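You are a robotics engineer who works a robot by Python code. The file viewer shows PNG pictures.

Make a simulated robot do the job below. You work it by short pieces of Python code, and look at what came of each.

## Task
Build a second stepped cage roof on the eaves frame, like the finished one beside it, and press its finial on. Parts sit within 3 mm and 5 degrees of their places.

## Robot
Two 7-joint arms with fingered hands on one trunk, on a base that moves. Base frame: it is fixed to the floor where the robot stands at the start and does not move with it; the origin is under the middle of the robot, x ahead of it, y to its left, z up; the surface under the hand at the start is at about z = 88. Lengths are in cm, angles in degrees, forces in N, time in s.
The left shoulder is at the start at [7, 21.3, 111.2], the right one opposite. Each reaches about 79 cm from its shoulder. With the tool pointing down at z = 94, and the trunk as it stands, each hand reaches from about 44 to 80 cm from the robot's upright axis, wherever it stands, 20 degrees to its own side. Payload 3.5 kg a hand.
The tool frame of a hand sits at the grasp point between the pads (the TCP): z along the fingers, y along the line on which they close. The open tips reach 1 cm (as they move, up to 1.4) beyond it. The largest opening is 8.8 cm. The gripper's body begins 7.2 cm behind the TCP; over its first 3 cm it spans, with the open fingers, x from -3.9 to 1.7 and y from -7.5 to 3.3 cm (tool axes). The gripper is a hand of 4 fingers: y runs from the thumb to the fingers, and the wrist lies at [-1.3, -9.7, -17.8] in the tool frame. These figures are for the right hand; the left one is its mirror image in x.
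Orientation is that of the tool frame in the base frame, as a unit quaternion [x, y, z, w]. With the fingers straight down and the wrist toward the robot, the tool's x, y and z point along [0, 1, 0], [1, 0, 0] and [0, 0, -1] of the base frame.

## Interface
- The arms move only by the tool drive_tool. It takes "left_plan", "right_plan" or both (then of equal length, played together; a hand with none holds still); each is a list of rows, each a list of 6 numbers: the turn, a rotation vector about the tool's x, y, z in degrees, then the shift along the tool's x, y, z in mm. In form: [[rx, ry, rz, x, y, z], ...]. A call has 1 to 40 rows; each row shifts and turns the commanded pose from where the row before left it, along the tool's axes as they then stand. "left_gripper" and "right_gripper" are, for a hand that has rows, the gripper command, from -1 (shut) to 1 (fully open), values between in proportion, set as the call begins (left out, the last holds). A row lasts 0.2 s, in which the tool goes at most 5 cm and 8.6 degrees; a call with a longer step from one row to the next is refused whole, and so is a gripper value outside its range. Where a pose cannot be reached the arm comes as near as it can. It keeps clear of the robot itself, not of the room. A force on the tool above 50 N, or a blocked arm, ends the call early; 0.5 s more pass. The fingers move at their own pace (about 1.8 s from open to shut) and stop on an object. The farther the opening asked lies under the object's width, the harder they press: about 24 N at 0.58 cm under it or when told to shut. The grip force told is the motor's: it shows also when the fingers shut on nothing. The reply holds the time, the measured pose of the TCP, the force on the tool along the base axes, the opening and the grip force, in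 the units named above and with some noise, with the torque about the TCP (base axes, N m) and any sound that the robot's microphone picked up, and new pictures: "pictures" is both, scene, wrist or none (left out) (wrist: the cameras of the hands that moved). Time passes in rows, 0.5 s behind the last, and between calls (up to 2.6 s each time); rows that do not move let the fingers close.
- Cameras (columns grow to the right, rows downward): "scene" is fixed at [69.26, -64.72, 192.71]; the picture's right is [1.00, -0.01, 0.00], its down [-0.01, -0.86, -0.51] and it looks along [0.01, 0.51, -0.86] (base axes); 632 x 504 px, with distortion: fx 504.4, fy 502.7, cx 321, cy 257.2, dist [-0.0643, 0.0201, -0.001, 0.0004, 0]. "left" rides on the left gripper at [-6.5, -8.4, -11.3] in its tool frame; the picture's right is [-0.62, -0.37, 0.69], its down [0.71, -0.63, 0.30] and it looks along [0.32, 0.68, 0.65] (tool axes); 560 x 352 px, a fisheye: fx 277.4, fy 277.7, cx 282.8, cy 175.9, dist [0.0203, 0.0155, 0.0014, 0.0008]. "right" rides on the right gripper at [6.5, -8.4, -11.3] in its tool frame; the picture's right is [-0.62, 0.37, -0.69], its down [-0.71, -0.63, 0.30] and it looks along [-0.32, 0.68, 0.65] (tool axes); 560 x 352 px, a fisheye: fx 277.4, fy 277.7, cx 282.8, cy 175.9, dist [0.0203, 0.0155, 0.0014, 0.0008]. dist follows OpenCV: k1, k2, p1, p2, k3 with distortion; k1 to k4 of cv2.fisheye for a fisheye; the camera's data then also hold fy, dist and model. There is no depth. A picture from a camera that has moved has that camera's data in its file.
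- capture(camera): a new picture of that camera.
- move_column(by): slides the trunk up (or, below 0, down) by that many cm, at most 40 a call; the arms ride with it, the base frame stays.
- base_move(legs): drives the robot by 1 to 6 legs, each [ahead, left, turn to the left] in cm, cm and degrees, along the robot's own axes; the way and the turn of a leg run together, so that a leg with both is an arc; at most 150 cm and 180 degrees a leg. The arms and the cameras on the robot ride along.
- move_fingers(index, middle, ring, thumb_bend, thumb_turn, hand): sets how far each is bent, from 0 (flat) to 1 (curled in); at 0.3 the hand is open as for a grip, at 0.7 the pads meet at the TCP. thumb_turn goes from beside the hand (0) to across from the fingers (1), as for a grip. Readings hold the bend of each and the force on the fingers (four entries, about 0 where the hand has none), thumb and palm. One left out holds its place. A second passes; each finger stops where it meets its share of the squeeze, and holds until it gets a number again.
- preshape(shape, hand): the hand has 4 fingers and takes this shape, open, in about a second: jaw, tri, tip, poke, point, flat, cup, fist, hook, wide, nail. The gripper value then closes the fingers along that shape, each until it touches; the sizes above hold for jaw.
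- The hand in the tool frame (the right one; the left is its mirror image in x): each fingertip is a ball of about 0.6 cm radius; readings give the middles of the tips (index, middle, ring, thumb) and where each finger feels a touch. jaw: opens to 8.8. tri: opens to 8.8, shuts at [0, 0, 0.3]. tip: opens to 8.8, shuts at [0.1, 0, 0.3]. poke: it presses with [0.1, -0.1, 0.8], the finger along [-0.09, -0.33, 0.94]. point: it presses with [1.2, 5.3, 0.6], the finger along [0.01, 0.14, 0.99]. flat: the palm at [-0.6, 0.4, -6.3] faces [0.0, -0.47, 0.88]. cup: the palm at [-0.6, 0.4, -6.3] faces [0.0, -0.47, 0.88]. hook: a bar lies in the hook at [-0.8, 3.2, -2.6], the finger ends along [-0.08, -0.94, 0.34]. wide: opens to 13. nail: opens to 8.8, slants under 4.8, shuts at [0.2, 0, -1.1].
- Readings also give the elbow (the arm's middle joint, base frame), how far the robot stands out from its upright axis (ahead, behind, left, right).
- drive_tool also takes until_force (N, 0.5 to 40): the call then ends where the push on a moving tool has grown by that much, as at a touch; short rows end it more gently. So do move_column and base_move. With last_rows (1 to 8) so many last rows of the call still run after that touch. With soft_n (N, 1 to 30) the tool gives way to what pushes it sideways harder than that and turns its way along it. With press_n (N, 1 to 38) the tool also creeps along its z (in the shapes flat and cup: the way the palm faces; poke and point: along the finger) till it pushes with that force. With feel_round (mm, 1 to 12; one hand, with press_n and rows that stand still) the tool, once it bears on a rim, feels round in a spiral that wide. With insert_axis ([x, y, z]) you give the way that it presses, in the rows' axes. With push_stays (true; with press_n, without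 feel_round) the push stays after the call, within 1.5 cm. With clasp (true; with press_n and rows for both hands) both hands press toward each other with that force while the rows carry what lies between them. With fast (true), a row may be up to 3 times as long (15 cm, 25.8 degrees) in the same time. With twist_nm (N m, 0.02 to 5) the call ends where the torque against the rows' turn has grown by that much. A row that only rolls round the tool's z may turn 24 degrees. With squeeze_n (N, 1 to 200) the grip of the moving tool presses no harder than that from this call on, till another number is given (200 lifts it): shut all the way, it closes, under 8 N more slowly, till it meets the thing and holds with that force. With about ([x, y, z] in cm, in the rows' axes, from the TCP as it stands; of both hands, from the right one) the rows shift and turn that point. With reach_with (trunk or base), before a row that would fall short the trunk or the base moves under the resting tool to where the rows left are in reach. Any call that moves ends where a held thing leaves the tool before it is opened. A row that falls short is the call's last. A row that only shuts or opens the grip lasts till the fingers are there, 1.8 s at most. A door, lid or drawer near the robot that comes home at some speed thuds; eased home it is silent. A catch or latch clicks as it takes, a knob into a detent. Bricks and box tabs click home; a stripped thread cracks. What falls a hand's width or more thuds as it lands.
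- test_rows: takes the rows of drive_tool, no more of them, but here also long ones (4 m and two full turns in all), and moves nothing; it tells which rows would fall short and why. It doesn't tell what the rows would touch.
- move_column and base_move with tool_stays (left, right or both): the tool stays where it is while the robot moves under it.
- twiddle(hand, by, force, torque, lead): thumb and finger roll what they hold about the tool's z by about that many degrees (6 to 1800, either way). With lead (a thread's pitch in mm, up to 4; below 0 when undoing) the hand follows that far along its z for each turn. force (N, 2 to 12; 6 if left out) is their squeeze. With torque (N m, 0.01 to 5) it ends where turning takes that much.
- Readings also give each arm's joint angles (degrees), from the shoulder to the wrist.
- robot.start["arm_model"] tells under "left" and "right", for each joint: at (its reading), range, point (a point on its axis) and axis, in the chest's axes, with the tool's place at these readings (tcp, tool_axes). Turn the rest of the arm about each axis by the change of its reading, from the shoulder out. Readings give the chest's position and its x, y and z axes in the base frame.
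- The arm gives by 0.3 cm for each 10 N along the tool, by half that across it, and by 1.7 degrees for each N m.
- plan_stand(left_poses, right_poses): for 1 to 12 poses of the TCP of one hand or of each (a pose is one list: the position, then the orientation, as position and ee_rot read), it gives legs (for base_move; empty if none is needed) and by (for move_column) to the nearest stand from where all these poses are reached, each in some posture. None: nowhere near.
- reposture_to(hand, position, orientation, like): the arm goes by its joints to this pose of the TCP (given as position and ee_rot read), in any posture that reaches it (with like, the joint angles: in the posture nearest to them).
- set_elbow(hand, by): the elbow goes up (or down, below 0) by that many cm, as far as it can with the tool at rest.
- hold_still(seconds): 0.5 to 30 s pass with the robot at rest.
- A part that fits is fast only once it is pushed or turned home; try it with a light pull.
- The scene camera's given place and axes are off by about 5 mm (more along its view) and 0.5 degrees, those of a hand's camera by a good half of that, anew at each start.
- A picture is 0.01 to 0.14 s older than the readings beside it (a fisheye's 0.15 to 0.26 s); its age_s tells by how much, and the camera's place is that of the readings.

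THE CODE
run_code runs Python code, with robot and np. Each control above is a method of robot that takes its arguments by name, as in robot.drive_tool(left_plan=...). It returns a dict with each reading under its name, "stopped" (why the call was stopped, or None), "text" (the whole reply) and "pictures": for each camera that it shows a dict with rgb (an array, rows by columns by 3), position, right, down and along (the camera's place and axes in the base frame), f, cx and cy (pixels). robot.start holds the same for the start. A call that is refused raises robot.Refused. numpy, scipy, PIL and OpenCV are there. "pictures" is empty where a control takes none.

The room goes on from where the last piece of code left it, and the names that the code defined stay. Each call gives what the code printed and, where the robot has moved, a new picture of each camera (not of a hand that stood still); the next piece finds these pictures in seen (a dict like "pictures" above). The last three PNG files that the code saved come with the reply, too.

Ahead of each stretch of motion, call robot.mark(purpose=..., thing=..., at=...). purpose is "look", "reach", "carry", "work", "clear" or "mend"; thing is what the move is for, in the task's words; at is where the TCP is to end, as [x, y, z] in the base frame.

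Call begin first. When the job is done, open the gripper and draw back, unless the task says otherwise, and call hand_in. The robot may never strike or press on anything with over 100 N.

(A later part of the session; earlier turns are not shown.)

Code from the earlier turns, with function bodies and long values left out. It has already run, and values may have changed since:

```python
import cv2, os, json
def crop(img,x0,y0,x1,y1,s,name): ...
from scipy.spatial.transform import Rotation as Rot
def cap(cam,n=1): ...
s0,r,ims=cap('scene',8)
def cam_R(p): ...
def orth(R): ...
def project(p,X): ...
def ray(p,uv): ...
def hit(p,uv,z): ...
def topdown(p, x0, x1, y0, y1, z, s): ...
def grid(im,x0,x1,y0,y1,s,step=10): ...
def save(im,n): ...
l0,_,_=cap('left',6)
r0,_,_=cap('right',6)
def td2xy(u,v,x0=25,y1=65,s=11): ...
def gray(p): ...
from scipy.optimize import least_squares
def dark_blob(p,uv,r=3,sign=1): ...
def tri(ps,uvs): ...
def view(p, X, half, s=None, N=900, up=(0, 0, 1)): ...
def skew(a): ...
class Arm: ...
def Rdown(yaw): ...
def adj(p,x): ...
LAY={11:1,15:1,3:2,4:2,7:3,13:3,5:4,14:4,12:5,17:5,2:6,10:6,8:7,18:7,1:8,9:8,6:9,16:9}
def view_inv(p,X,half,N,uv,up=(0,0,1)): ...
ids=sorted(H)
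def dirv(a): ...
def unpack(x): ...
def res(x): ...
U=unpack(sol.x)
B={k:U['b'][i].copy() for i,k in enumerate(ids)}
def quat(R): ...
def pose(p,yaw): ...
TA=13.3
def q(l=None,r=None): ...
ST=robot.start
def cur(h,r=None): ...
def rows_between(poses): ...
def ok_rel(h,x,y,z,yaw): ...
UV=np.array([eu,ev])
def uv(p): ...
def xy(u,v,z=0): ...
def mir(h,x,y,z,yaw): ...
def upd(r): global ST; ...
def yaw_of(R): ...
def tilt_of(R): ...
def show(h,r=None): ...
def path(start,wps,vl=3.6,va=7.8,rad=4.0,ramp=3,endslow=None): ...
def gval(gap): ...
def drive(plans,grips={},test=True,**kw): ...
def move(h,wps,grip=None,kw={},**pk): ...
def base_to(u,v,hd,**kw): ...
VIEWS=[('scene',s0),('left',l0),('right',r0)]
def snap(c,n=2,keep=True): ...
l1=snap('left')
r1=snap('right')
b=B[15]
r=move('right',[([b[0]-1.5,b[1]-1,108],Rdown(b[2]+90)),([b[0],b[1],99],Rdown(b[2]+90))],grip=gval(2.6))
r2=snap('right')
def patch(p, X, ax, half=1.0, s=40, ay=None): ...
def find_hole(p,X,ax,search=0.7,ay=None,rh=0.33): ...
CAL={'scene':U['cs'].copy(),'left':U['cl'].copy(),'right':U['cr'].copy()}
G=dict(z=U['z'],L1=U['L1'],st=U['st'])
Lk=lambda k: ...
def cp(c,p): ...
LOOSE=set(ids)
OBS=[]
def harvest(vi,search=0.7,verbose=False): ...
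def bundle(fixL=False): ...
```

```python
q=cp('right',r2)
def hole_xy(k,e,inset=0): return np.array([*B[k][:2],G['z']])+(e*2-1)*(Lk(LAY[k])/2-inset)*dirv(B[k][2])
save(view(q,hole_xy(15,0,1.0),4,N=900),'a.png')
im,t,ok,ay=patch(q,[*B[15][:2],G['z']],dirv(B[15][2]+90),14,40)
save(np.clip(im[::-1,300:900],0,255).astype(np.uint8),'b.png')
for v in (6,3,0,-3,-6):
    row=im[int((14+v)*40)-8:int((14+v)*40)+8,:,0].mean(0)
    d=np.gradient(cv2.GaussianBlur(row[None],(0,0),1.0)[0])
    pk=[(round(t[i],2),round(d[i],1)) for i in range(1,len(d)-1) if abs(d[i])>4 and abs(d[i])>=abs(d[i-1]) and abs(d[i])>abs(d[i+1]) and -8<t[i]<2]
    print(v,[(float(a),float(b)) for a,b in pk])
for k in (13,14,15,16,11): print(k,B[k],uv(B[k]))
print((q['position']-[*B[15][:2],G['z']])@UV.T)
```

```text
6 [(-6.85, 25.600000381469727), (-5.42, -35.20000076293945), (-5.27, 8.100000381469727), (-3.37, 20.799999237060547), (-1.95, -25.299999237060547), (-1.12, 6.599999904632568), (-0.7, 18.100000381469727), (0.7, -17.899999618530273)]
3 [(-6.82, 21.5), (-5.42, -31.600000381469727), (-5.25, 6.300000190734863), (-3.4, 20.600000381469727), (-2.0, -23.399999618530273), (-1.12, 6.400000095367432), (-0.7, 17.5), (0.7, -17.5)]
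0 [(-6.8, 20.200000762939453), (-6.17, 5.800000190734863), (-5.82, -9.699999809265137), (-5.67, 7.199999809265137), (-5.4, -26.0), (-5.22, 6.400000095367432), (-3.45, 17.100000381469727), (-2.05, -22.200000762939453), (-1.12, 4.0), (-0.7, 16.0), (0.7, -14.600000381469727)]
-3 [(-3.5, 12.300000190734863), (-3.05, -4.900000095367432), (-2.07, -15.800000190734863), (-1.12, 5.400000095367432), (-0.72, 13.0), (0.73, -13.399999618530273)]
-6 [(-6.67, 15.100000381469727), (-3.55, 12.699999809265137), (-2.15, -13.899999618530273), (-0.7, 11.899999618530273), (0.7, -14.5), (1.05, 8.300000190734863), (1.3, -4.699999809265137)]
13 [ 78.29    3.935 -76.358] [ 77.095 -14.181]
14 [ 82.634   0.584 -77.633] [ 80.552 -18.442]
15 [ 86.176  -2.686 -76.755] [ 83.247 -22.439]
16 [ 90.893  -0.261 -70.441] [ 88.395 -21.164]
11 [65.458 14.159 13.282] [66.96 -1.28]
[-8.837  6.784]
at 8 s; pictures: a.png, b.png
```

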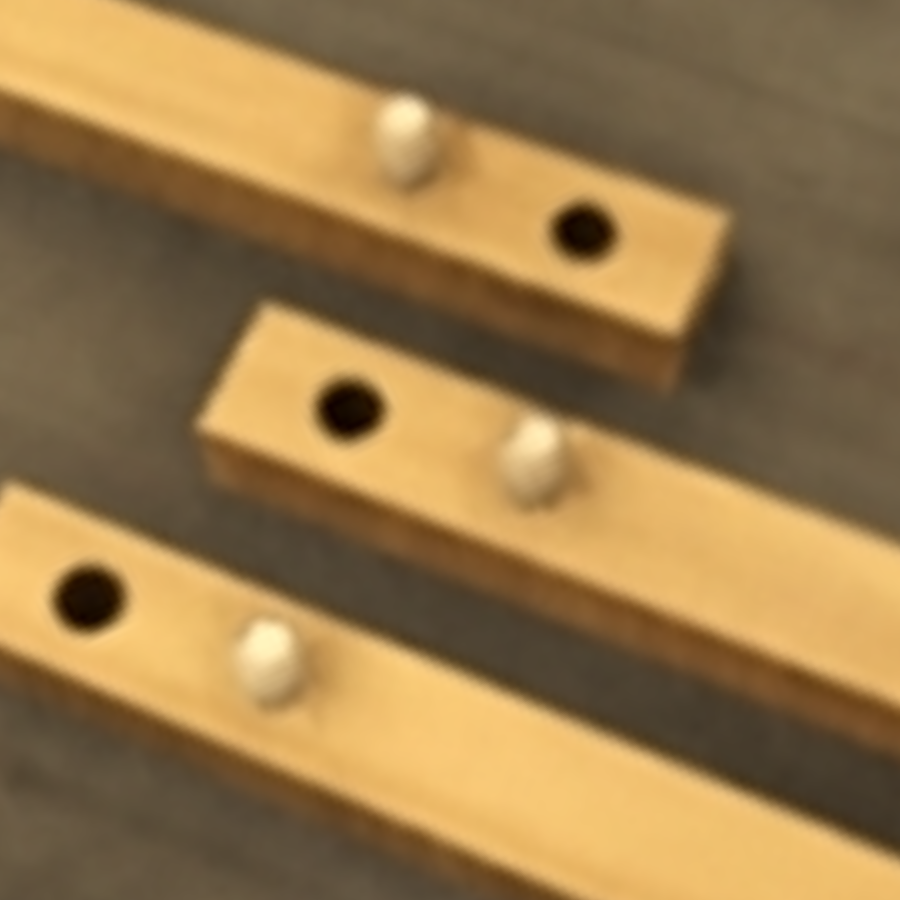

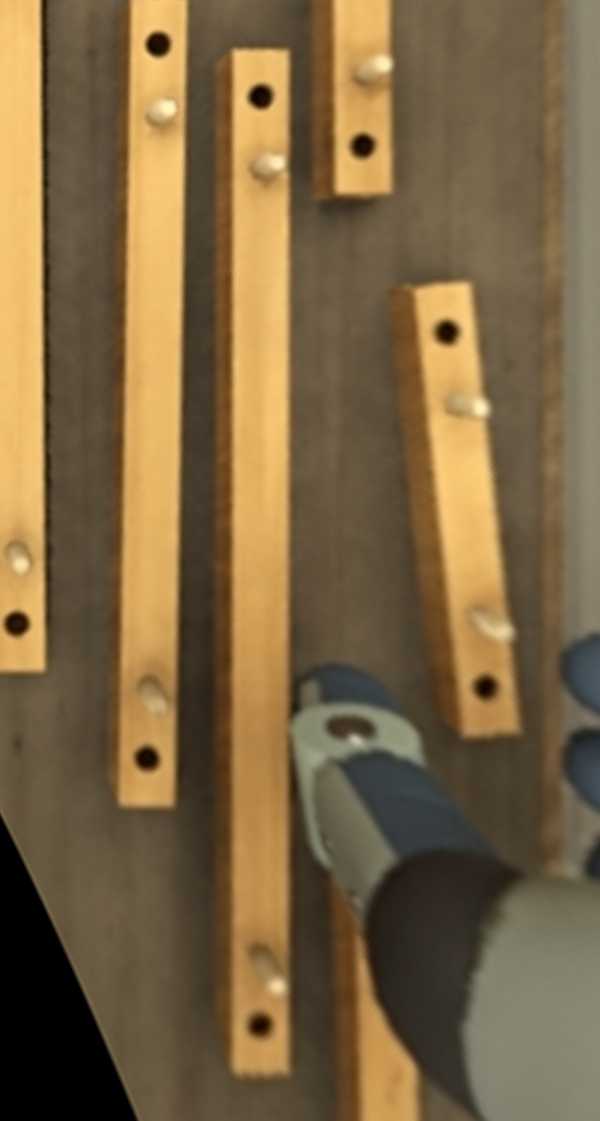

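```python
b=B[15]; yw=b[2]+90
tgt=np.array([b[0],b[1],92.6])+0.28*dirv(yw)+0.3*dirv(yw+90)
r=move('right',[(tgt,Rdown(yw))],grip=gval(1.9),endslow=0.8,ramp=2)
print(tgt, ST['right_fingertips'])
r3=snap('right')
def tipsview(h,p,half=4.5,N=1000):
    q=cp(h,p); t,R=p['tool']; X=t+R@[0,0,0.3]; im=view(q,X,half,N=N).copy()
    d=X-q['position']; D=np.linalg.norm(d); d/=D; rr=np.cross(d,[0,0,1.]); rr/=np.linalg.norm(rr); dn=np.cross(d,rr)
    for f in ST[h+'_fingertips']:
        w=t+R@f-q['position']; k=D/(w@d); c=np.array([w@rr,w@dn])*k
        cv2.circle(im,tuple(int(a) for a in (c/half+1)/2*(N-1)),int(0.6*k/half/2*N),(255,0,0),1)
    return im
save(tipsview('right',r3),'a.png')
print(harvest(len(VIEWS)-1,0.6,True))
```

```text
right t 9.1 p [86.41 -2.29 92.48] uv [ 83.566 -22.107] yaw 13.32 tilt [-0.109  0.232] F [-0.4, 0.3, -0.5] T [0.01, 0.01, 0.0] gap 1.86 grip 0.2 ff [0.0, 0.0, 0.0, 0.1, 0.0, 0.0] stop None
[86.38 -2.33 92.6 ] [[0.54, 1.58, 0.31], [-0.92, 1.39, 0.29], [-2.26, 1.57, -0.02], [0.06, -1.59, 0.33]]
12 1 [ 0.081 -0.12 ] 0.301 212
14 0 [ 0.115 -0.065] 0.309 228
14 1 [-0.065 -0.038] 0.297 172
15 0 [ 0.095 -0.094] 0.303 231
15 1 [-0.122 -0.074] 0.276 200
16 0 [ 0.009 -0.131] 0.293 230
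6
at 9 s; pictures: scene, right, a.png
```

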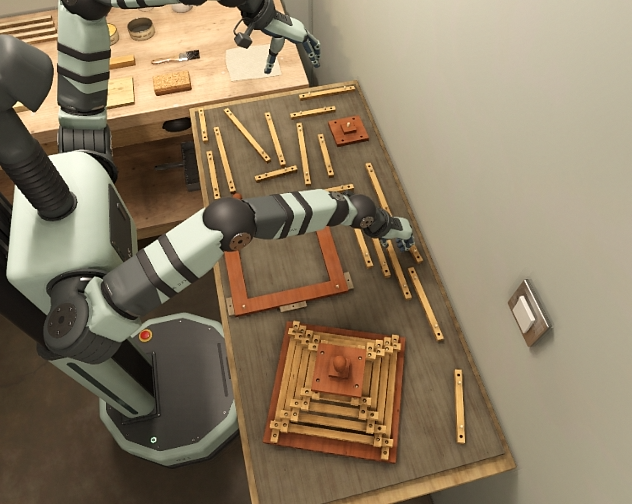

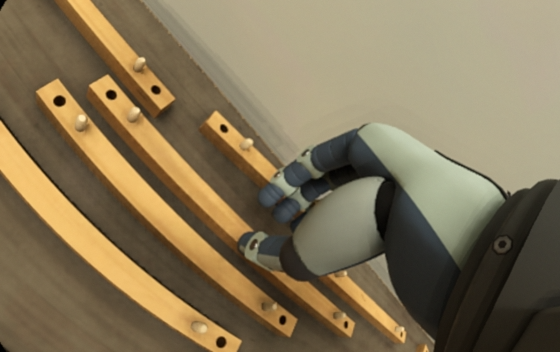

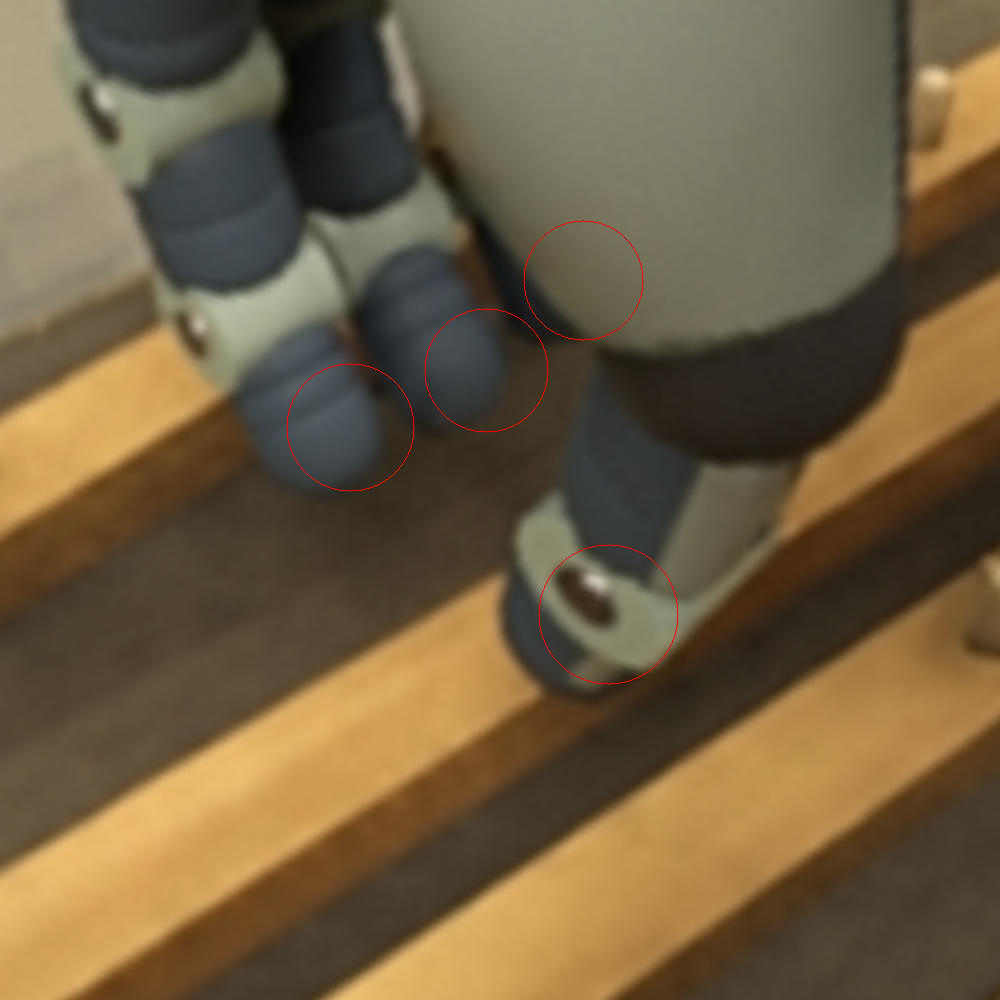

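```python
TIP=[]  # (cam, raw picture, point in base frame, pixel)
def add_tips(h,p,pix,half=4.5,N=1000,tips=None):
    q=cp(h,p); t,R=p['tool']; X=t+R@[0,0,0.3]; tips=tips or ST[h+'_fingertips']
    for i,a in pix.items(): TIP.append((h,p,t+R@tips[i],view_inv(q,X,half,N,a)))
add_tips('right',r3,{0:(312,428),1:(440,372),3:(577,626)})
def bundle(fixL=False,quiet=False):
    vs=sorted({o[0] for o in OBS}); nv=len(vs); cs=['scene','left','right']
    O={vi:[o for o in OBS if o[0]==vi] for vi in vs}
    pre={vi:(np.array([o[1] for o in O[vi]]),np.array([o[2] for o in O[vi]]),np.array([LAY[o[1]] for o in O[vi]]),np.array([o[3] for o in O[vi]])) for vi in vs}
    B0=np.array([B[k] for k in ids])
    def res(x):
        R=[]; b=x[21:21+54].reshape(18,3); pv=x[75:].reshape(nv,6)
        for j,vi in enumerate(vs):
            c,p=VIEWS[vi]; q=adj(p,x[cs.index(c)*6:][:6]+pv[j])
            kk,ee,ll,uvs=pre[vi]; bb=b[kk-1]
            L=(x[19]-x[20]*(ll-1))*(ee-0.5)
            X=np.stack([bb[:,0]+L*np.cos(np.radians(bb[:,2])),bb[:,1]+L*np.sin(np.radians(bb[:,2])),np.full(len(kk),x[18])],1)
            R.append(((project(q,X)-uvs)/0.12).ravel())
            R.append(pv[j]/(1e-3 if c=='scene' else np.array([.04,.04,.04,.1,.1,.1])))
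        for c,p,X,u in TIP: R.append((project(adj(p,x[cs.index(c)*6:][:6]),X)[0]-u)/1.6)
        R+=[x[:6]/[.5,.5,.8,.5,.5,.5],x[6:18]/.3,(b-B0).ravel()/5]
        if fixL: R.append([(x[19]-23.4)/1e-3,(x[20]-1.8)/1e-4])
        return np.concatenate(R)
    x0=np.r_[np.concatenate([CAL[c] for c in cs]),G['z'],G['L1'],G['st'],B0.ravel(),np.zeros(6*nv)]
    so=least_squares(res,x0,loss='soft_l1',f_scale=2,x_scale='jac'); x=so.x
    sd=np.sqrt(np.diag(np.linalg.inv(so.jac.T@so.jac)))
    for i,c in enumerate(cs): CAL[c]=x[6*i:6*i+6]; print(c,CAL[c],sd[6*i:6*i+6])
    G.update(z=float(x[18]),L1=float(x[19]),st=float(x[20])); print(G,sd[18:21])
    for i,k in enumerate(ids): B[k]=x[21+3*i:24+3*i]
    print('rms',np.sqrt(np.mean(so.fun**2)),'max',np.abs(so.fun).max(),'cost',so.cost)
    if not quiet: print(x[75:].reshape(nv,6))
bundle()
print(B[15],uv(B[15]),uv(B[14]))
save(tipsview('right',r3),'a.png')
```

```text
scene [-0.153  0.255 -0.481 -0.08  -0.126  0.131] [0.214 0.177 0.169 0.058 0.082 0.096]
left [0.033 0.041 0.05  0.167 0.322 0.003] [0.136 0.109 0.154 0.111 0.113 0.1  ]
right [ 0.141  0.238  0.026 -0.365  0.238  0.056] [0.057 0.071 0.181 0.106 0.073 0.086]
{'z': 90.58351135956349, 'L1': 23.250178711132055, 'st': 1.7891766465343184} [0.153 0.034 0.003]
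rms 0.42840810474196456 max 1.952527356521235 cost 28.50236869479983
[[-0.     0.    -0.    -0.    -0.     0.   ]
 [ 0.003 -0.01   0.026  0.021 -0.015 -0.002]
 [ 0.008  0.002  0.004 -0.022  0.056  0.022]
 [-0.002  0.01  -0.025 -0.003  0.047  0.002]
 [ 0.002  0.019  0.003 -0.031 -0.025 -0.034]
 [-0.042  0.006  0.04   0.016 -0.014 -0.037]
 [ 0.025 -0.038 -0.051  0.026  0.002  0.058]]
[ 86.118  -3.019 -76.855] [ 83.113 -22.749] [ 80.426 -18.743]
at 9 s; pictures: a.png
```

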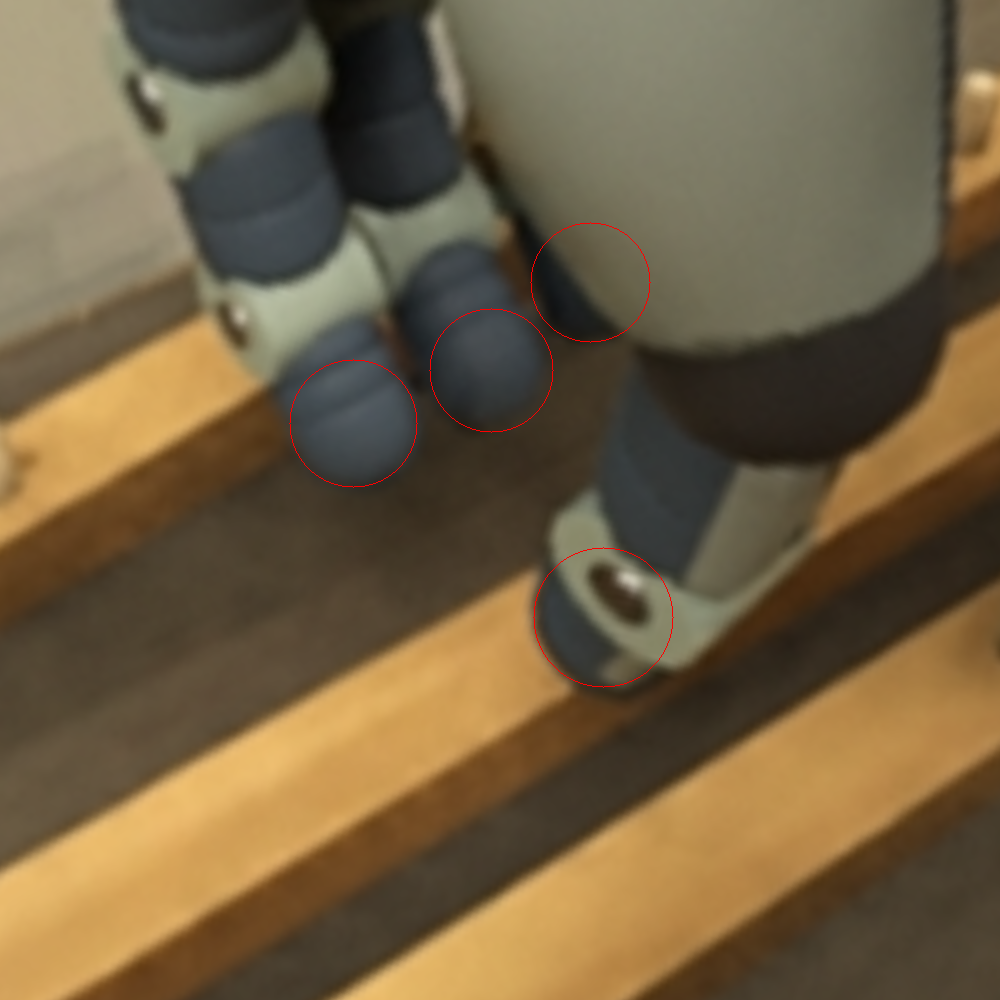

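```python
b=B[15]; yw=b[2]+90
g=np.array([b[0],b[1],90.42])+0.21*dirv(yw)+0.3*dirv(yw+90)
r=move('right',[(g+[0,0,1.3],Rdown(yw)),(g,Rdown(yw))],vl=0.5,ramp=1,rad=0.3,kw=dict(until_force=4))
print(g,ST['right_fingertips']); print(r['text'])
r4=snap('right',keep=False)
save(tipsview('right',r4),'a.png')
```

```text
right t 10.5 p [86.32 -2.66 90.54] uv [ 83.393 -22.447] yaw 13.32 tilt [-0.019  0.161] F [-0.1, 0.1, -0.4] T [-0.03, 0.02, 0.02] gap 1.86 grip 0.1 ff [0.1, 0.0, 0.0, 0.1, 0.1, 0.0] stop None
[86.254 -2.679 90.42 ] [[0.54, 1.58, 0.31], [-0.92, 1.39, 0.29], [-2.26, 1.57, -0.02], [0.06, -1.59, 0.33]]
clock: 10.5
left_position: [64.26, 18.83, 126.44]
left_ee_rot: [0.624, 0.782, -0.001, -0.001]
left_wrist_force: [-0.7, -0.5, 0.3]
left_ft_torque: [0.01, 0.02, 0.01]
left_finger_gap: 8.76
left_grasp_force: 0.1
left_shape: jaw
left_bend: [0.3, 0.3, 0.3, 0.3, 0.97]
left_finger forces: [0.1, 0.1, 0.0, 0.0, 0.0, 0.1]
left_fingertips: [[-0.48, 4.98, 0.15], [0.93, 5.01, 0.29], [2.3, 5.05, 0.02], [0.01, -4.94, 0.1]]
left_joint angles: [163.7, 23.9, 39.8, 84.8, 59.7, -35.8, -34.4]
left_elbow: [27.58, 20.28, 142.19]
right_position: [86.32, -2.66, 90.54]
right_ee_rot: [0.62, 0.784, 0.001, -0.001]
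right_wrist_force: [-0.1, 0.1, -0.4]
right_ft_torque: [-0.03, 0.02, 0.02]
right_finger_gap: 1.86
right_grasp_force: 0.1
right_shape: jaw
right_bend: [0.62, 0.61, 0.61, 0.62, 1.0]
right_finger forces: [0.1, 0.0, 0.0, 0.1, 0.1, 0.0]
right_fingertips: [[0.54, 1.58, 0.31], [-0.92, 1.39, 0.29], [-2.26, 1.57, -0.02], [0.06, -1.59, 0.33]]
right_joint angles: [109.8, -17.6, 5.9, 53.9, 11.0, -18.8, 11.3]
right_elbow: [54.31, -18.56, 122.73]
right joints allow a turn about the tool's z of: [10.0, -50.0]
trunk travel left (down, up): [-72.5, 11.5]
robot x, y, heading: [18.45, -14.16, 12.6]
stands out: [74.0, 26.5, 39.4, 27.8]
chest position: [18.53, -14.06, 115.98]
chest axes: [[0.975, 0.222, -0.0036], [-0.222, 0.975, -0.001], [0.0032, 0.0018, 1.0]]
at 11 s; pictures: scene, right, a.png
```

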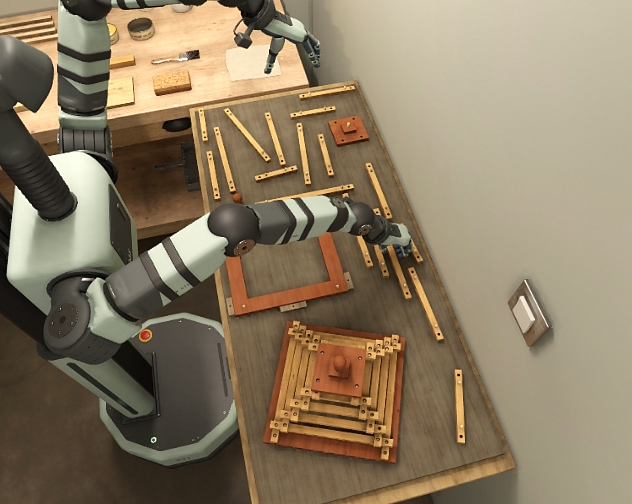

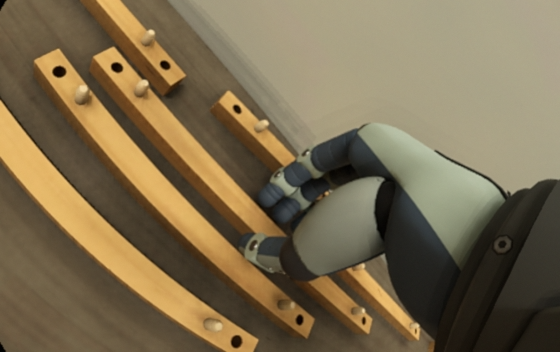

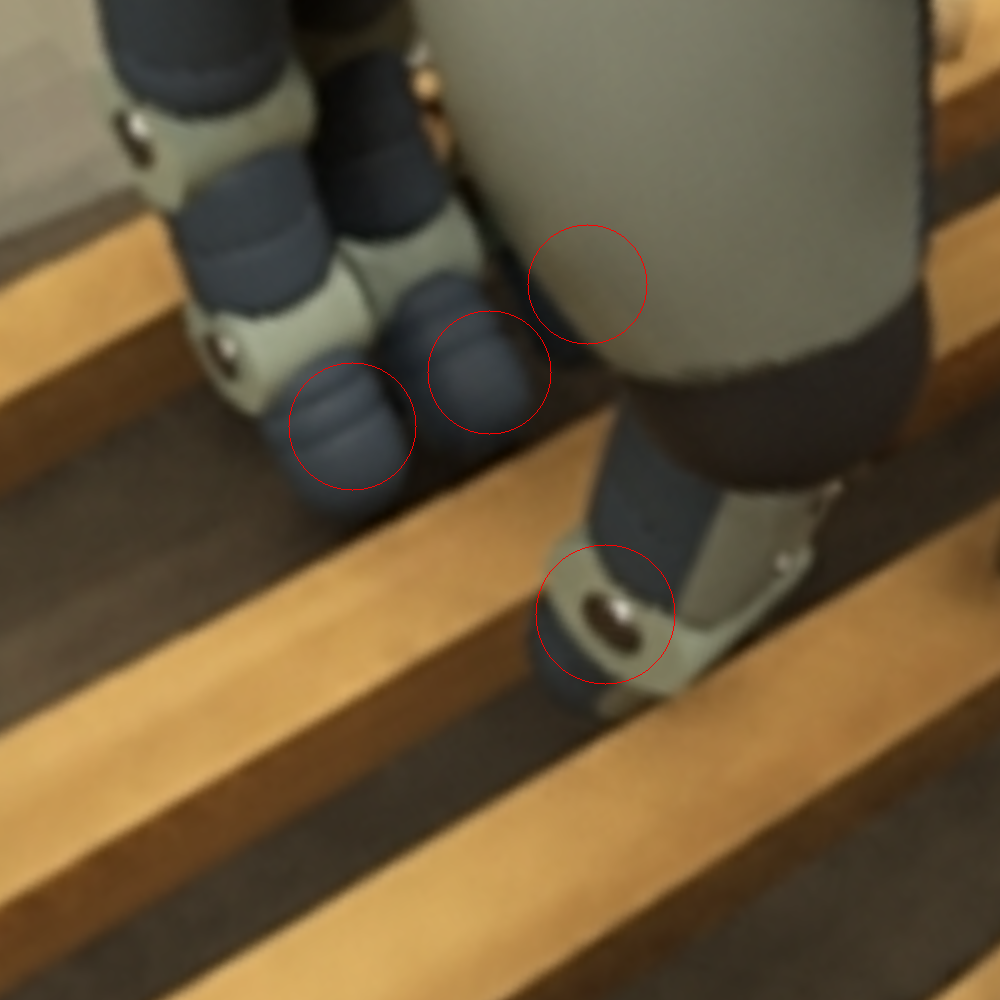

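```python
MOUNT={}
for h,sg in (('right',1),('left',-1)):
    t,R=cur(h,robot.start); p=robot.start['pictures'][h]
    print(h,R.T@(p['position']-t),(R.T@cam_R(p)).T)
    MOUNT[h]=(R.T@(p['position']-t),orth(R.T@cam_R(p)))
def tool_from(h,p):
    R=orth(cam_R(p))@MOUNT[h][1].T; return p['position']-R@MOUNT[h][0],R
for nm,p in (('r1',r1),('r2',r2),('r3',r3),('r4',r4)):
    t,R=tool_from('right',p); print(nm,t,p['tool'][0],t-p['tool'][0],np.degrees(Rot.from_matrix(R@p['tool'][1].T).as_rotvec()))
t,R=tool_from('right',seen['right']); print('seen',t,yaw_of(R),tilt_of(R))
for i in range(4):
    p=robot.capture(camera='right')['pictures']['right']; t,R=tool_from('right',p); print(t,yaw_of(R),tilt_of(R),p['age_s'])
print(open('now.json').read()[:600])
```

```text
right [  6.67   -8.412 -11.316] [[-0.62   0.368 -0.693]
 [-0.714 -0.63   0.305]
 [-0.325  0.684  0.653]]
left [ -6.578  -8.189 -11.37 ] [[-0.619 -0.371  0.693]
 [ 0.715 -0.63   0.302]
 [ 0.324  0.683  0.655]]
r1 [ 73.281 -32.823 124.387] [ 73.4  -32.84 124.29] [-0.119  0.017  0.097] [0.034 0.023 0.063]
r2 [85.724 -2.728 99.197] [85.68 -2.72 99.34] [ 0.044 -0.008 -0.143] [0.07  0.141 0.042]
r3 [86.389 -2.406 92.623] [86.41 -2.29 92.48] [-0.021 -0.116  0.143] [-0.049  0.083  0.031]
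r4 [86.266 -2.647 90.389] [86.32 -2.66 90.54] [-0.054  0.013 -0.151] [-0.043  0.069  0.011]
seen [86.266 -2.647 90.389] 13.335507228572292 [0.058 0.135]
[86.266 -2.647 90.389] 13.335507228572292 [0.058 0.135] 0.245
[86.266 -2.647 90.389] 13.335507228572292 [0.058 0.135] 0.245
[86.266 -2.647 90.389] 13.335507228572292 [0.058 0.135] 0.245
[86.266 -2.647 90.389] 13.335507228572292 [0.058 0.135] 0.245
{"scene": "pics/466_scene", "right": "pics/466_right", "left": "pics/466_left"}
at 11 s; pictures: none, as the robot has not moved
```

```python
VIEWS.append(('right',r4)); print(harvest(len(VIEWS)-1,0.6,True))
Z6=[[0.]*6]
r=drive({'right':Z6},{'right':-1},squeeze_n=10)
print(ST['right_fingertips']); 
r5=snap('right',keep=False)
q=cp('right',r5)
for k in (14,15):
    for e in (0,1): print(k,e,find_hole(q,hole_xy(k,e),dirv(B[k][2]),0.9))
print(tool_from('right',r5)[0])
save(tipsview('right',r5),'a.png')
```

```text
12 1 [-0.054 -0.448] 0.294 200
14 0 [ 0.059 -0.292] 0.301 211
15 0 [-0.002 -0.355] 0.297 215
15 1 [-0.807 -0.304] 0.276 199
16 0 [-0.284 -0.482] 0.285 213
5
right t 11.6 p [86.3  -2.65 90.53] uv [ 83.376 -22.432] yaw 13.32 tilt [-0.019  0.161] F [0.7, -0.2, 0.1] T [0.0, 0.01, 0.01] gap 0.96 grip 9.6 ff [4.4, 2.8, 1.0, 0.1, 8.3, 0.0] stop None
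[[0.54, 1.21, 0.34], [-0.9, 1.08, 0.36], [-2.26, 1.02, -0.04], [0.07, -1.1, 0.18]]
14 0 (array([59.069, 68.232]), array([-0.08 , -0.221]), np.float32(0.31127363), np.float32(221.23947))
14 1 (array([302.982, 322.415]), array([-0.225, -0.486]), np.float32(0.29970297), np.float32(156.0203))
15 0 (array([121.327,  62.539]), array([-0.105,  0.01 ]), np.float32(0.30489725), np.float32(226.21802))
15 1 (array([366.586, 323.608]), array([-0.251, -0.341]), np.float32(0.2782758), np.float32(207.0107))
[86.247 -2.64  90.388]
at 12 s; pictures: scene, right, a.png
```

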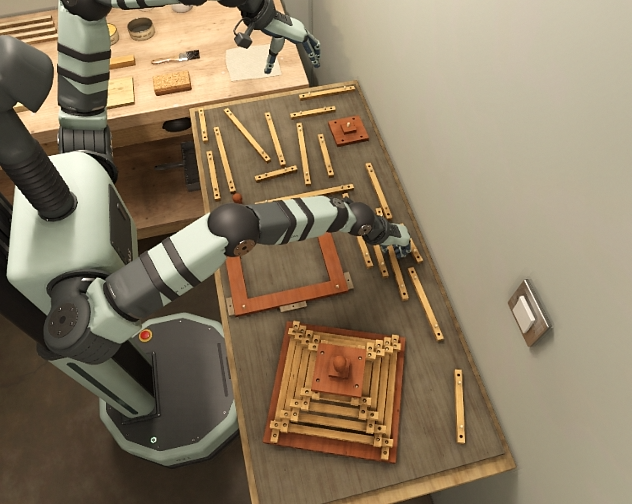

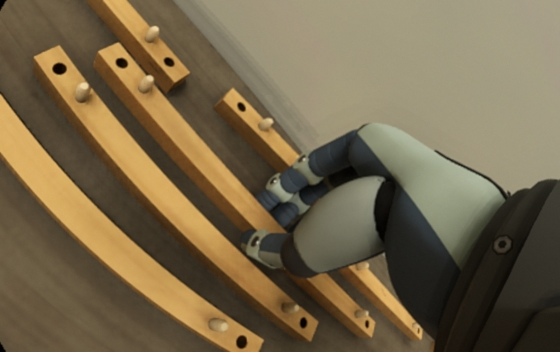

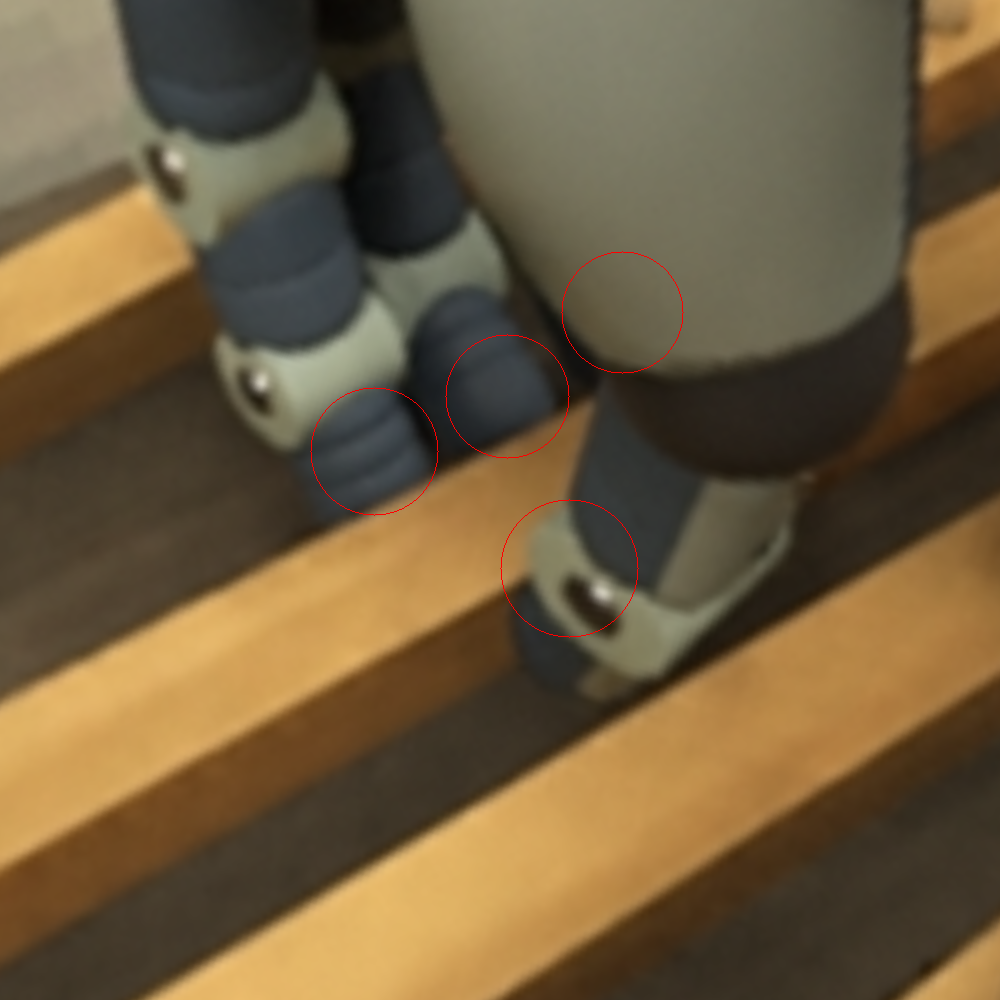

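```python
for k in (12,13,16,17):
    for e in (0,1): print(k,e,find_hole(q,hole_xy(k,e),dirv(B[k][2]),0.9))
im,t,ok,ay=patch(q,[*B[15][:2],G['z']],dirv(B[15][2]+90),15,35)
save(np.clip(im[::-1,200:900],0,255).astype(np.uint8),'b.png')
```

```text
12 0 None
12 1 (array([168.634,  61.555]), array([-0.113, -0.101]), np.float32(0.30380663), np.float32(210.92442))
13 0 None
13 1 None
16 0 (array([241.032, 106.523]), array([-0.174, -0.089]), np.float32(0.29600984), np.float32(224.72592))
16 1 None
17 0 None
17 1 (array([418.128, 330.24 ]), array([-0.319, -0.004]), np.float32(0.29603037), np.float32(219.1))
at 12 s; pictures: b.png
```

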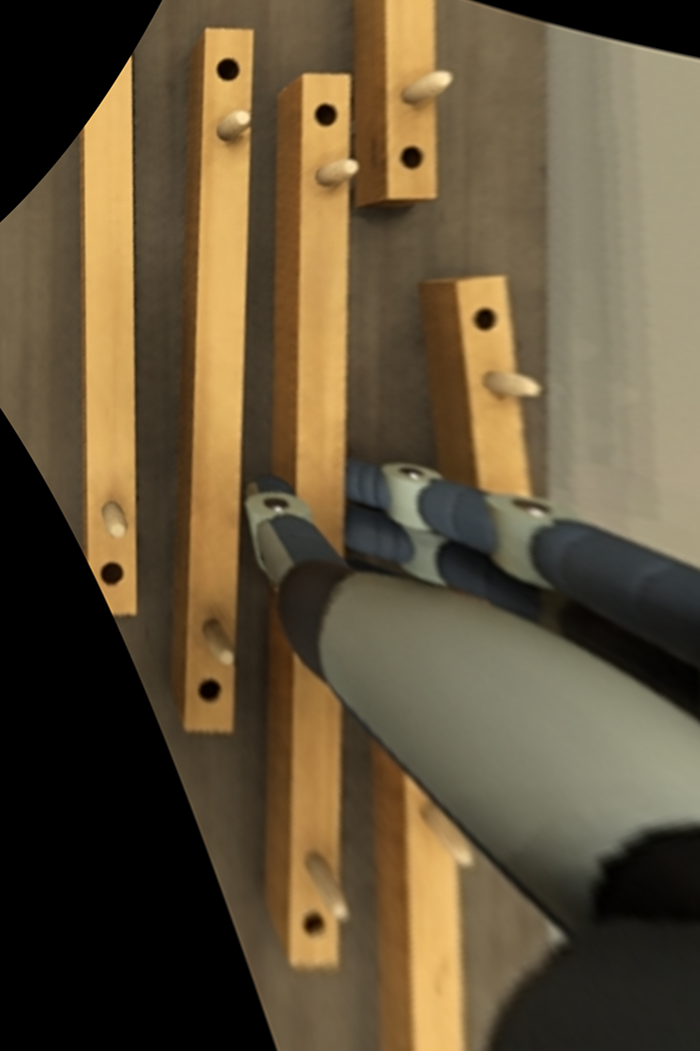

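```python
from scipy.ndimage import map_coordinates, gaussian_filter1d
TH=1.2; WD=1.4; OV=1.2; PH=1.0
def chan(p,kind):
    key='ch_'+kind
    if key not in p:
        f=p['f32']
        p[key]={'lum':0.6*f[...,0]+0.4*f[...,1],'red':(f[...,0]-f[...,1])*1.5,'R':f[...,0],'G':f[...,1],'B':f[...,2]}[kind]
    return p[key]
def edge_meas(q,img,X,T,N,rng=3.0,thr=6,mask=None):
    # X points, T tangents, N outward normals (3D); expects bright inside. returns ok, pixel, pixel normal
    u=project(q,X); t=project(q,X+0.02*T)-u; t/=np.linalg.norm(t,axis=1)[:,None]+1e-12
    n=np.stack([t[:,1],-t[:,0]],1); o=project(q,X+0.02*N)-u; n*=np.sign((n*o).sum(1)+1e-12)[:,None]
    s=np.arange(-rng-1,rng+1.01,0.25); pr=0
    for a in (-1.5,-0.5,0.5,1.5):
        pts=u[:,None,:]+s[None,:,None]*n[:,None,:]+a*t[:,None,:]
        pr=pr+map_coordinates(img,[pts[...,1],pts[...,0]],order=3 if False else 1,mode='nearest')/4
    d=-gaussian_filter1d(pr,2.0,axis=1,order=1)*4
    dd=d[:,4:-4]; i=np.argmax(dd*np.exp(-0.5*(s[4:-4]/(1.5*rng))**2),1); r=np.arange(len(u)); i4=i+4
    for _ in range(2):
        i4=np.clip(i4+np.sign(np.where(d[r,i4+1]>d[r,i4],1,0)-np.where(d[r,i4-1]>d[r,i4],1,0)),2,len(s)-3)
    a,b,c=d[r,i4-1],d[r,i4],d[r,i4+1]; off=s[i4]+0.25*np.clip(0.5*(a-c)/(a-2*b+c-1e-9),-1,1)
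    Hh,Ww=img.shape
    ok=(b>thr)&(i>0)&(i<dd.shape[1]-1)&(u[:,0]>5)&(u[:,0]<Ww-6)&(u[:,1]>5)&(u[:,1]<Hh-6)&(((X-q['position'])@q['along'])>0)
    if mask is not None:
        ok&=~mask[np.clip(u[:,1].round().astype(int),0,Hh-1),np.clip(u[:,0].round().astype(int),0,Ww-1)]
    return ok,u+off[:,None]*n,n,b
def rect_edges(a,b,step,inward=False,marg=0.25):
    # edges of a rectangle, half sizes a (x) and b (y), local z=0
    X=[];T=[];N=[]
    for s in (-1,1):
        for x in np.linspace(-a+marg,a-marg,max(2,int(2*a/step))): X.append([x,s*b,0]);T.append([1,0,0]);N.append([0,s,0])
        for y in np.linspace(-b+marg,b-marg,max(3,int(2*b/step))): X.append([s*a,y,0]);T.append([0,1,0]);N.append([s,0,0])
    return np.array(X,float),np.array(T,float),np.array(N,float)*(-1 if inward else 1)
def Rz(a): return Rot.from_euler('z',a,degrees=True).as_matrix()
def hand_mask(h,p):
    f=cv2.GaussianBlur(p['f32'],(0,0),1); return f
def frame_pts(fp):
    o=rect_edges(fp[4],fp[5],0.7); i=rect_edges(fp[6],fp[7],0.7,True)
    return [np.r_[a,b] for a,b in zip(o,i)]
def fit_frame(views,fp):
    fp=np.array(fp,float)
    X0,T0,N0=frame_pts(fp); no=len(rect_edges(fp[4],fp[5],0.7)[0]); f0=fp.copy()
    def pts(f):
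        X=X0.copy(); X[:no,:2]*=f[4:6]/f0[4:6]; X[no:,:2]*=f[6:8]/f0[6:8]
        return X@Rz(f[3]).T+f[:3]
    for rng in (4,2,1.5):
        M=[]
        for c,p in views:
            q=cp(c,p); R=Rz(fp[3]); ok,u,n,b=edge_meas(q,chan(p,'R'),pts(fp),T0@R.T,N0@R.T,rng,8); M.append((q,ok,u,n))
        so=least_squares(lambda f:np.concatenate([((project(q,pts(f))-u)*n).sum(1)[ok] for q,ok,u,n in M]),fp,loss='cauchy',f_scale=0.3); fp=so.x
    print(fp,len(so.fun),np.median(np.abs(so.fun)))
    return fp
FP=fit_frame([('scene',s0),('left',l0),('right',r0),('left',l1),('right',r1)],[60.8,-3.8,90.58,13.2,13.1,13.1,9.6,9.6])
ims=[]
for c,p in [('scene',s0),('left',l0),('right',r0),('right',r1),('left',l1)]:
    q=cp(c,p); row=[]
    for sx,sy in ((-1,-1),(1,-1),(1,1),(-1,1)):
        X=FP[:3]+Rz(FP[3])@[sx*Lk(2)/2,sy*Lk(1)/2,0]
        im,t,ok,_=patch(q,X,dirv(FP[3]),2.5,40); im=np.clip(im[::-1],0,255).astype(np.uint8).copy()
        cv2.circle(im,(100,100),10,(0,255,255),1)
        tip=hit(q,project(q,X+[0,0,PH]),FP[2])[0]-X; cv2.circle(im,(int(100+40*tip@dirv(FP[3])),int(100-40*tip@dirv(FP[3]+90))),4,(0,0,255),1)
        row.append(im)
    ims.append(np.hstack(row))
save(np.vstack(ims),'a.png')
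```

```text
[60.517 -3.517 90.556 13.163 13.693 12.996  9.026  9.633] 614 0.13804929580655695
at 12 s; pictures: a.png
```

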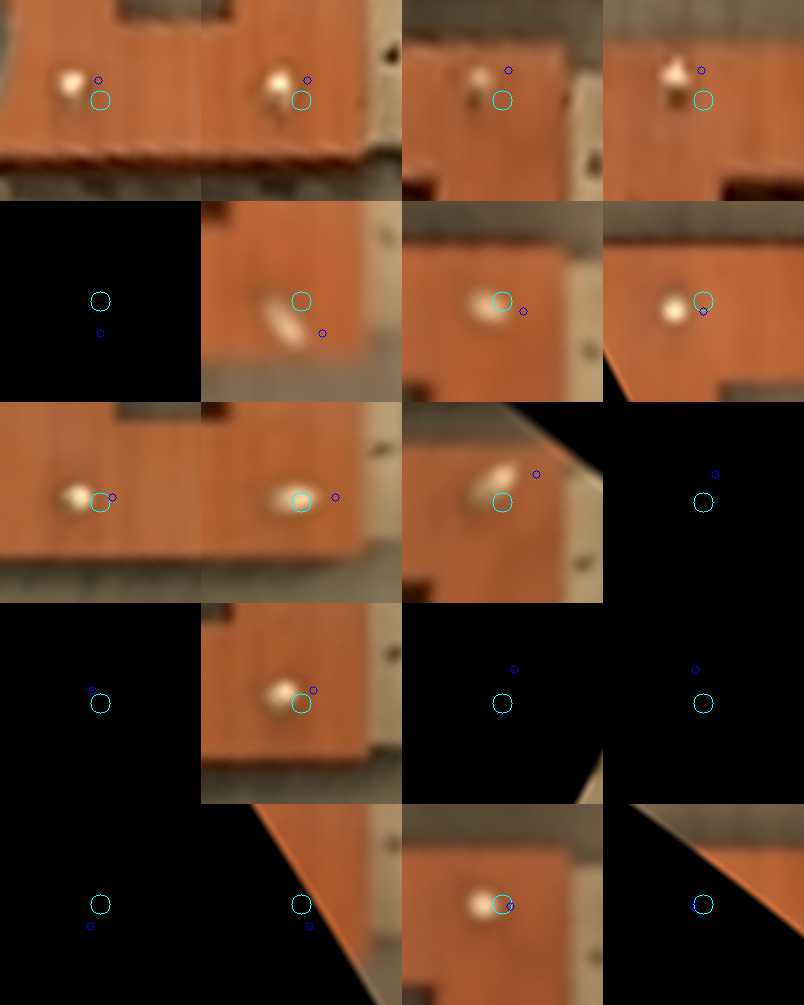

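```python
f=FP.copy(); f[:3]-=0.65*dirv(FP[3]); f[4:]=[13,13,9.6,9.6]
FV=[('scene',s0),('left',l0),('right',r0),('left',l1),('right',r1)]
FP=fit_frame(FV,f)
def pegsheet(views,pegs,ax,half=1.6,s=70):
    ims=[]
    for q in views:
        row=[]
        for X in pegs:
            im,t,ok,_=patch(q,X,ax,half,s); im=np.clip(im[::-1],0,255).astype(np.uint8).copy(); c=len(t)//2
            cv2.circle(im,(c,c),int(0.26*s),(0,255,255),1)
            tip=hit(q,project(q,X+[0,0,PH]),X[2])[0]-X; cv2.circle(im,(int(c+s*tip@ax),int(c-s*tip@np.cross([0,0,1],ax))),int(0.12*s),(0,0,255),1)
            row.append(im)
        ims.append(np.hstack(row))
    return np.vstack(ims)
pegs=[FP[:3]+Rz(FP[3])@[sx*Lk(2)/2,sy*Lk(1)/2,0] for sx,sy in ((-1,-1),(1,-1),(1,1),(-1,1))]
save(pegsheet([cp(c,p) for c,p in FV],pegs,dirv(FP[3])),'a.png'); print(uv(FP))
```

```text
[59.865 -3.669 90.545 13.182 13.03  12.996  9.698  9.632] 745 0.1553534792901398
[ 57.416 -17.343]
at 12 s; pictures: a.png
```

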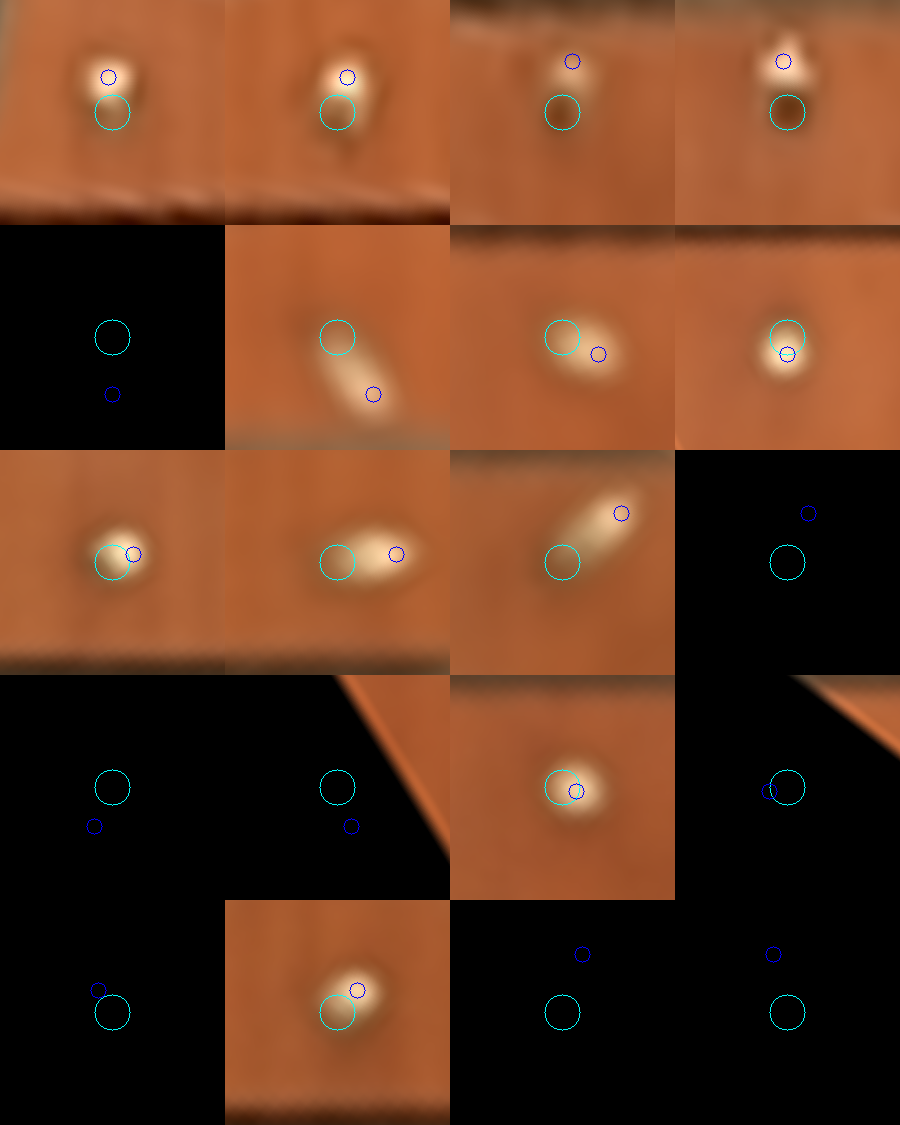

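```python
def move(h,wps,grip=None,kw={},settle=1,**pk):
    return drive({h:path(cur(h),wps,**pk)+Z6*settle},{h:grip},**kw)
def slot(layer,side):
    # centre of the batten's top face, and the heading of its length
    a=FP[3]+(0 if layer%2 else 90)
    return FP[:3]+side*Lk(layer+1)/2*dirv(a)+[0,0,TH*layer], a+90
S,sa=slot(1,1); print(S,sa)
p0,R0=cur('right')
yw=sa-90+0.85
hov=np.array([S[0],S[1],93.9])+0.3*dirv(yw+90)
robot.mark(purpose='carry',thing='first-layer batten onto the far pegs of the eaves frame',at=[hov[0],hov[1],91.6])
r=move('right',[(p0+[0,0,5],R0),(hov+[0,0,1.8],Rdown(yw)),(hov,Rdown(yw))],rad=2.0,vl=3.0,endslow=0.6,settle=2)
r6=snap('right',keep=False); print(hov,tool_from('right',r6)[0],ST['right_fingertips'])
save(cv2.resize(r6['rgb'],None,fx=2.5,fy=2.5,interpolation=cv2.INTER_CUBIC),'a.png')
```

```text
[70.313 -1.222 91.745] 103.18224808546643
right t 14.6 p [70.13 -1.04 93.99] uv [ 68.01  -17.145] yaw 14.22 tilt [ 0.382 -0.442] F [-0.3, 0.3, -1.0] T [0.02, 0.0, -0.01] gap 0.94 grip 10.0 ff [4.9, 3.3, 1.4, 0.1, 9.6, 0.0] stop None
[70.24  -0.931 93.9  ] [70.13  -0.996 93.946] [[0.35, 1.26, 0.23], [-0.9, 1.08, 0.36], [-2.41, 0.92, 0.05], [0.07, -1.1, 0.18]]
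at 15 s; pictures: scene, right, a.png
```

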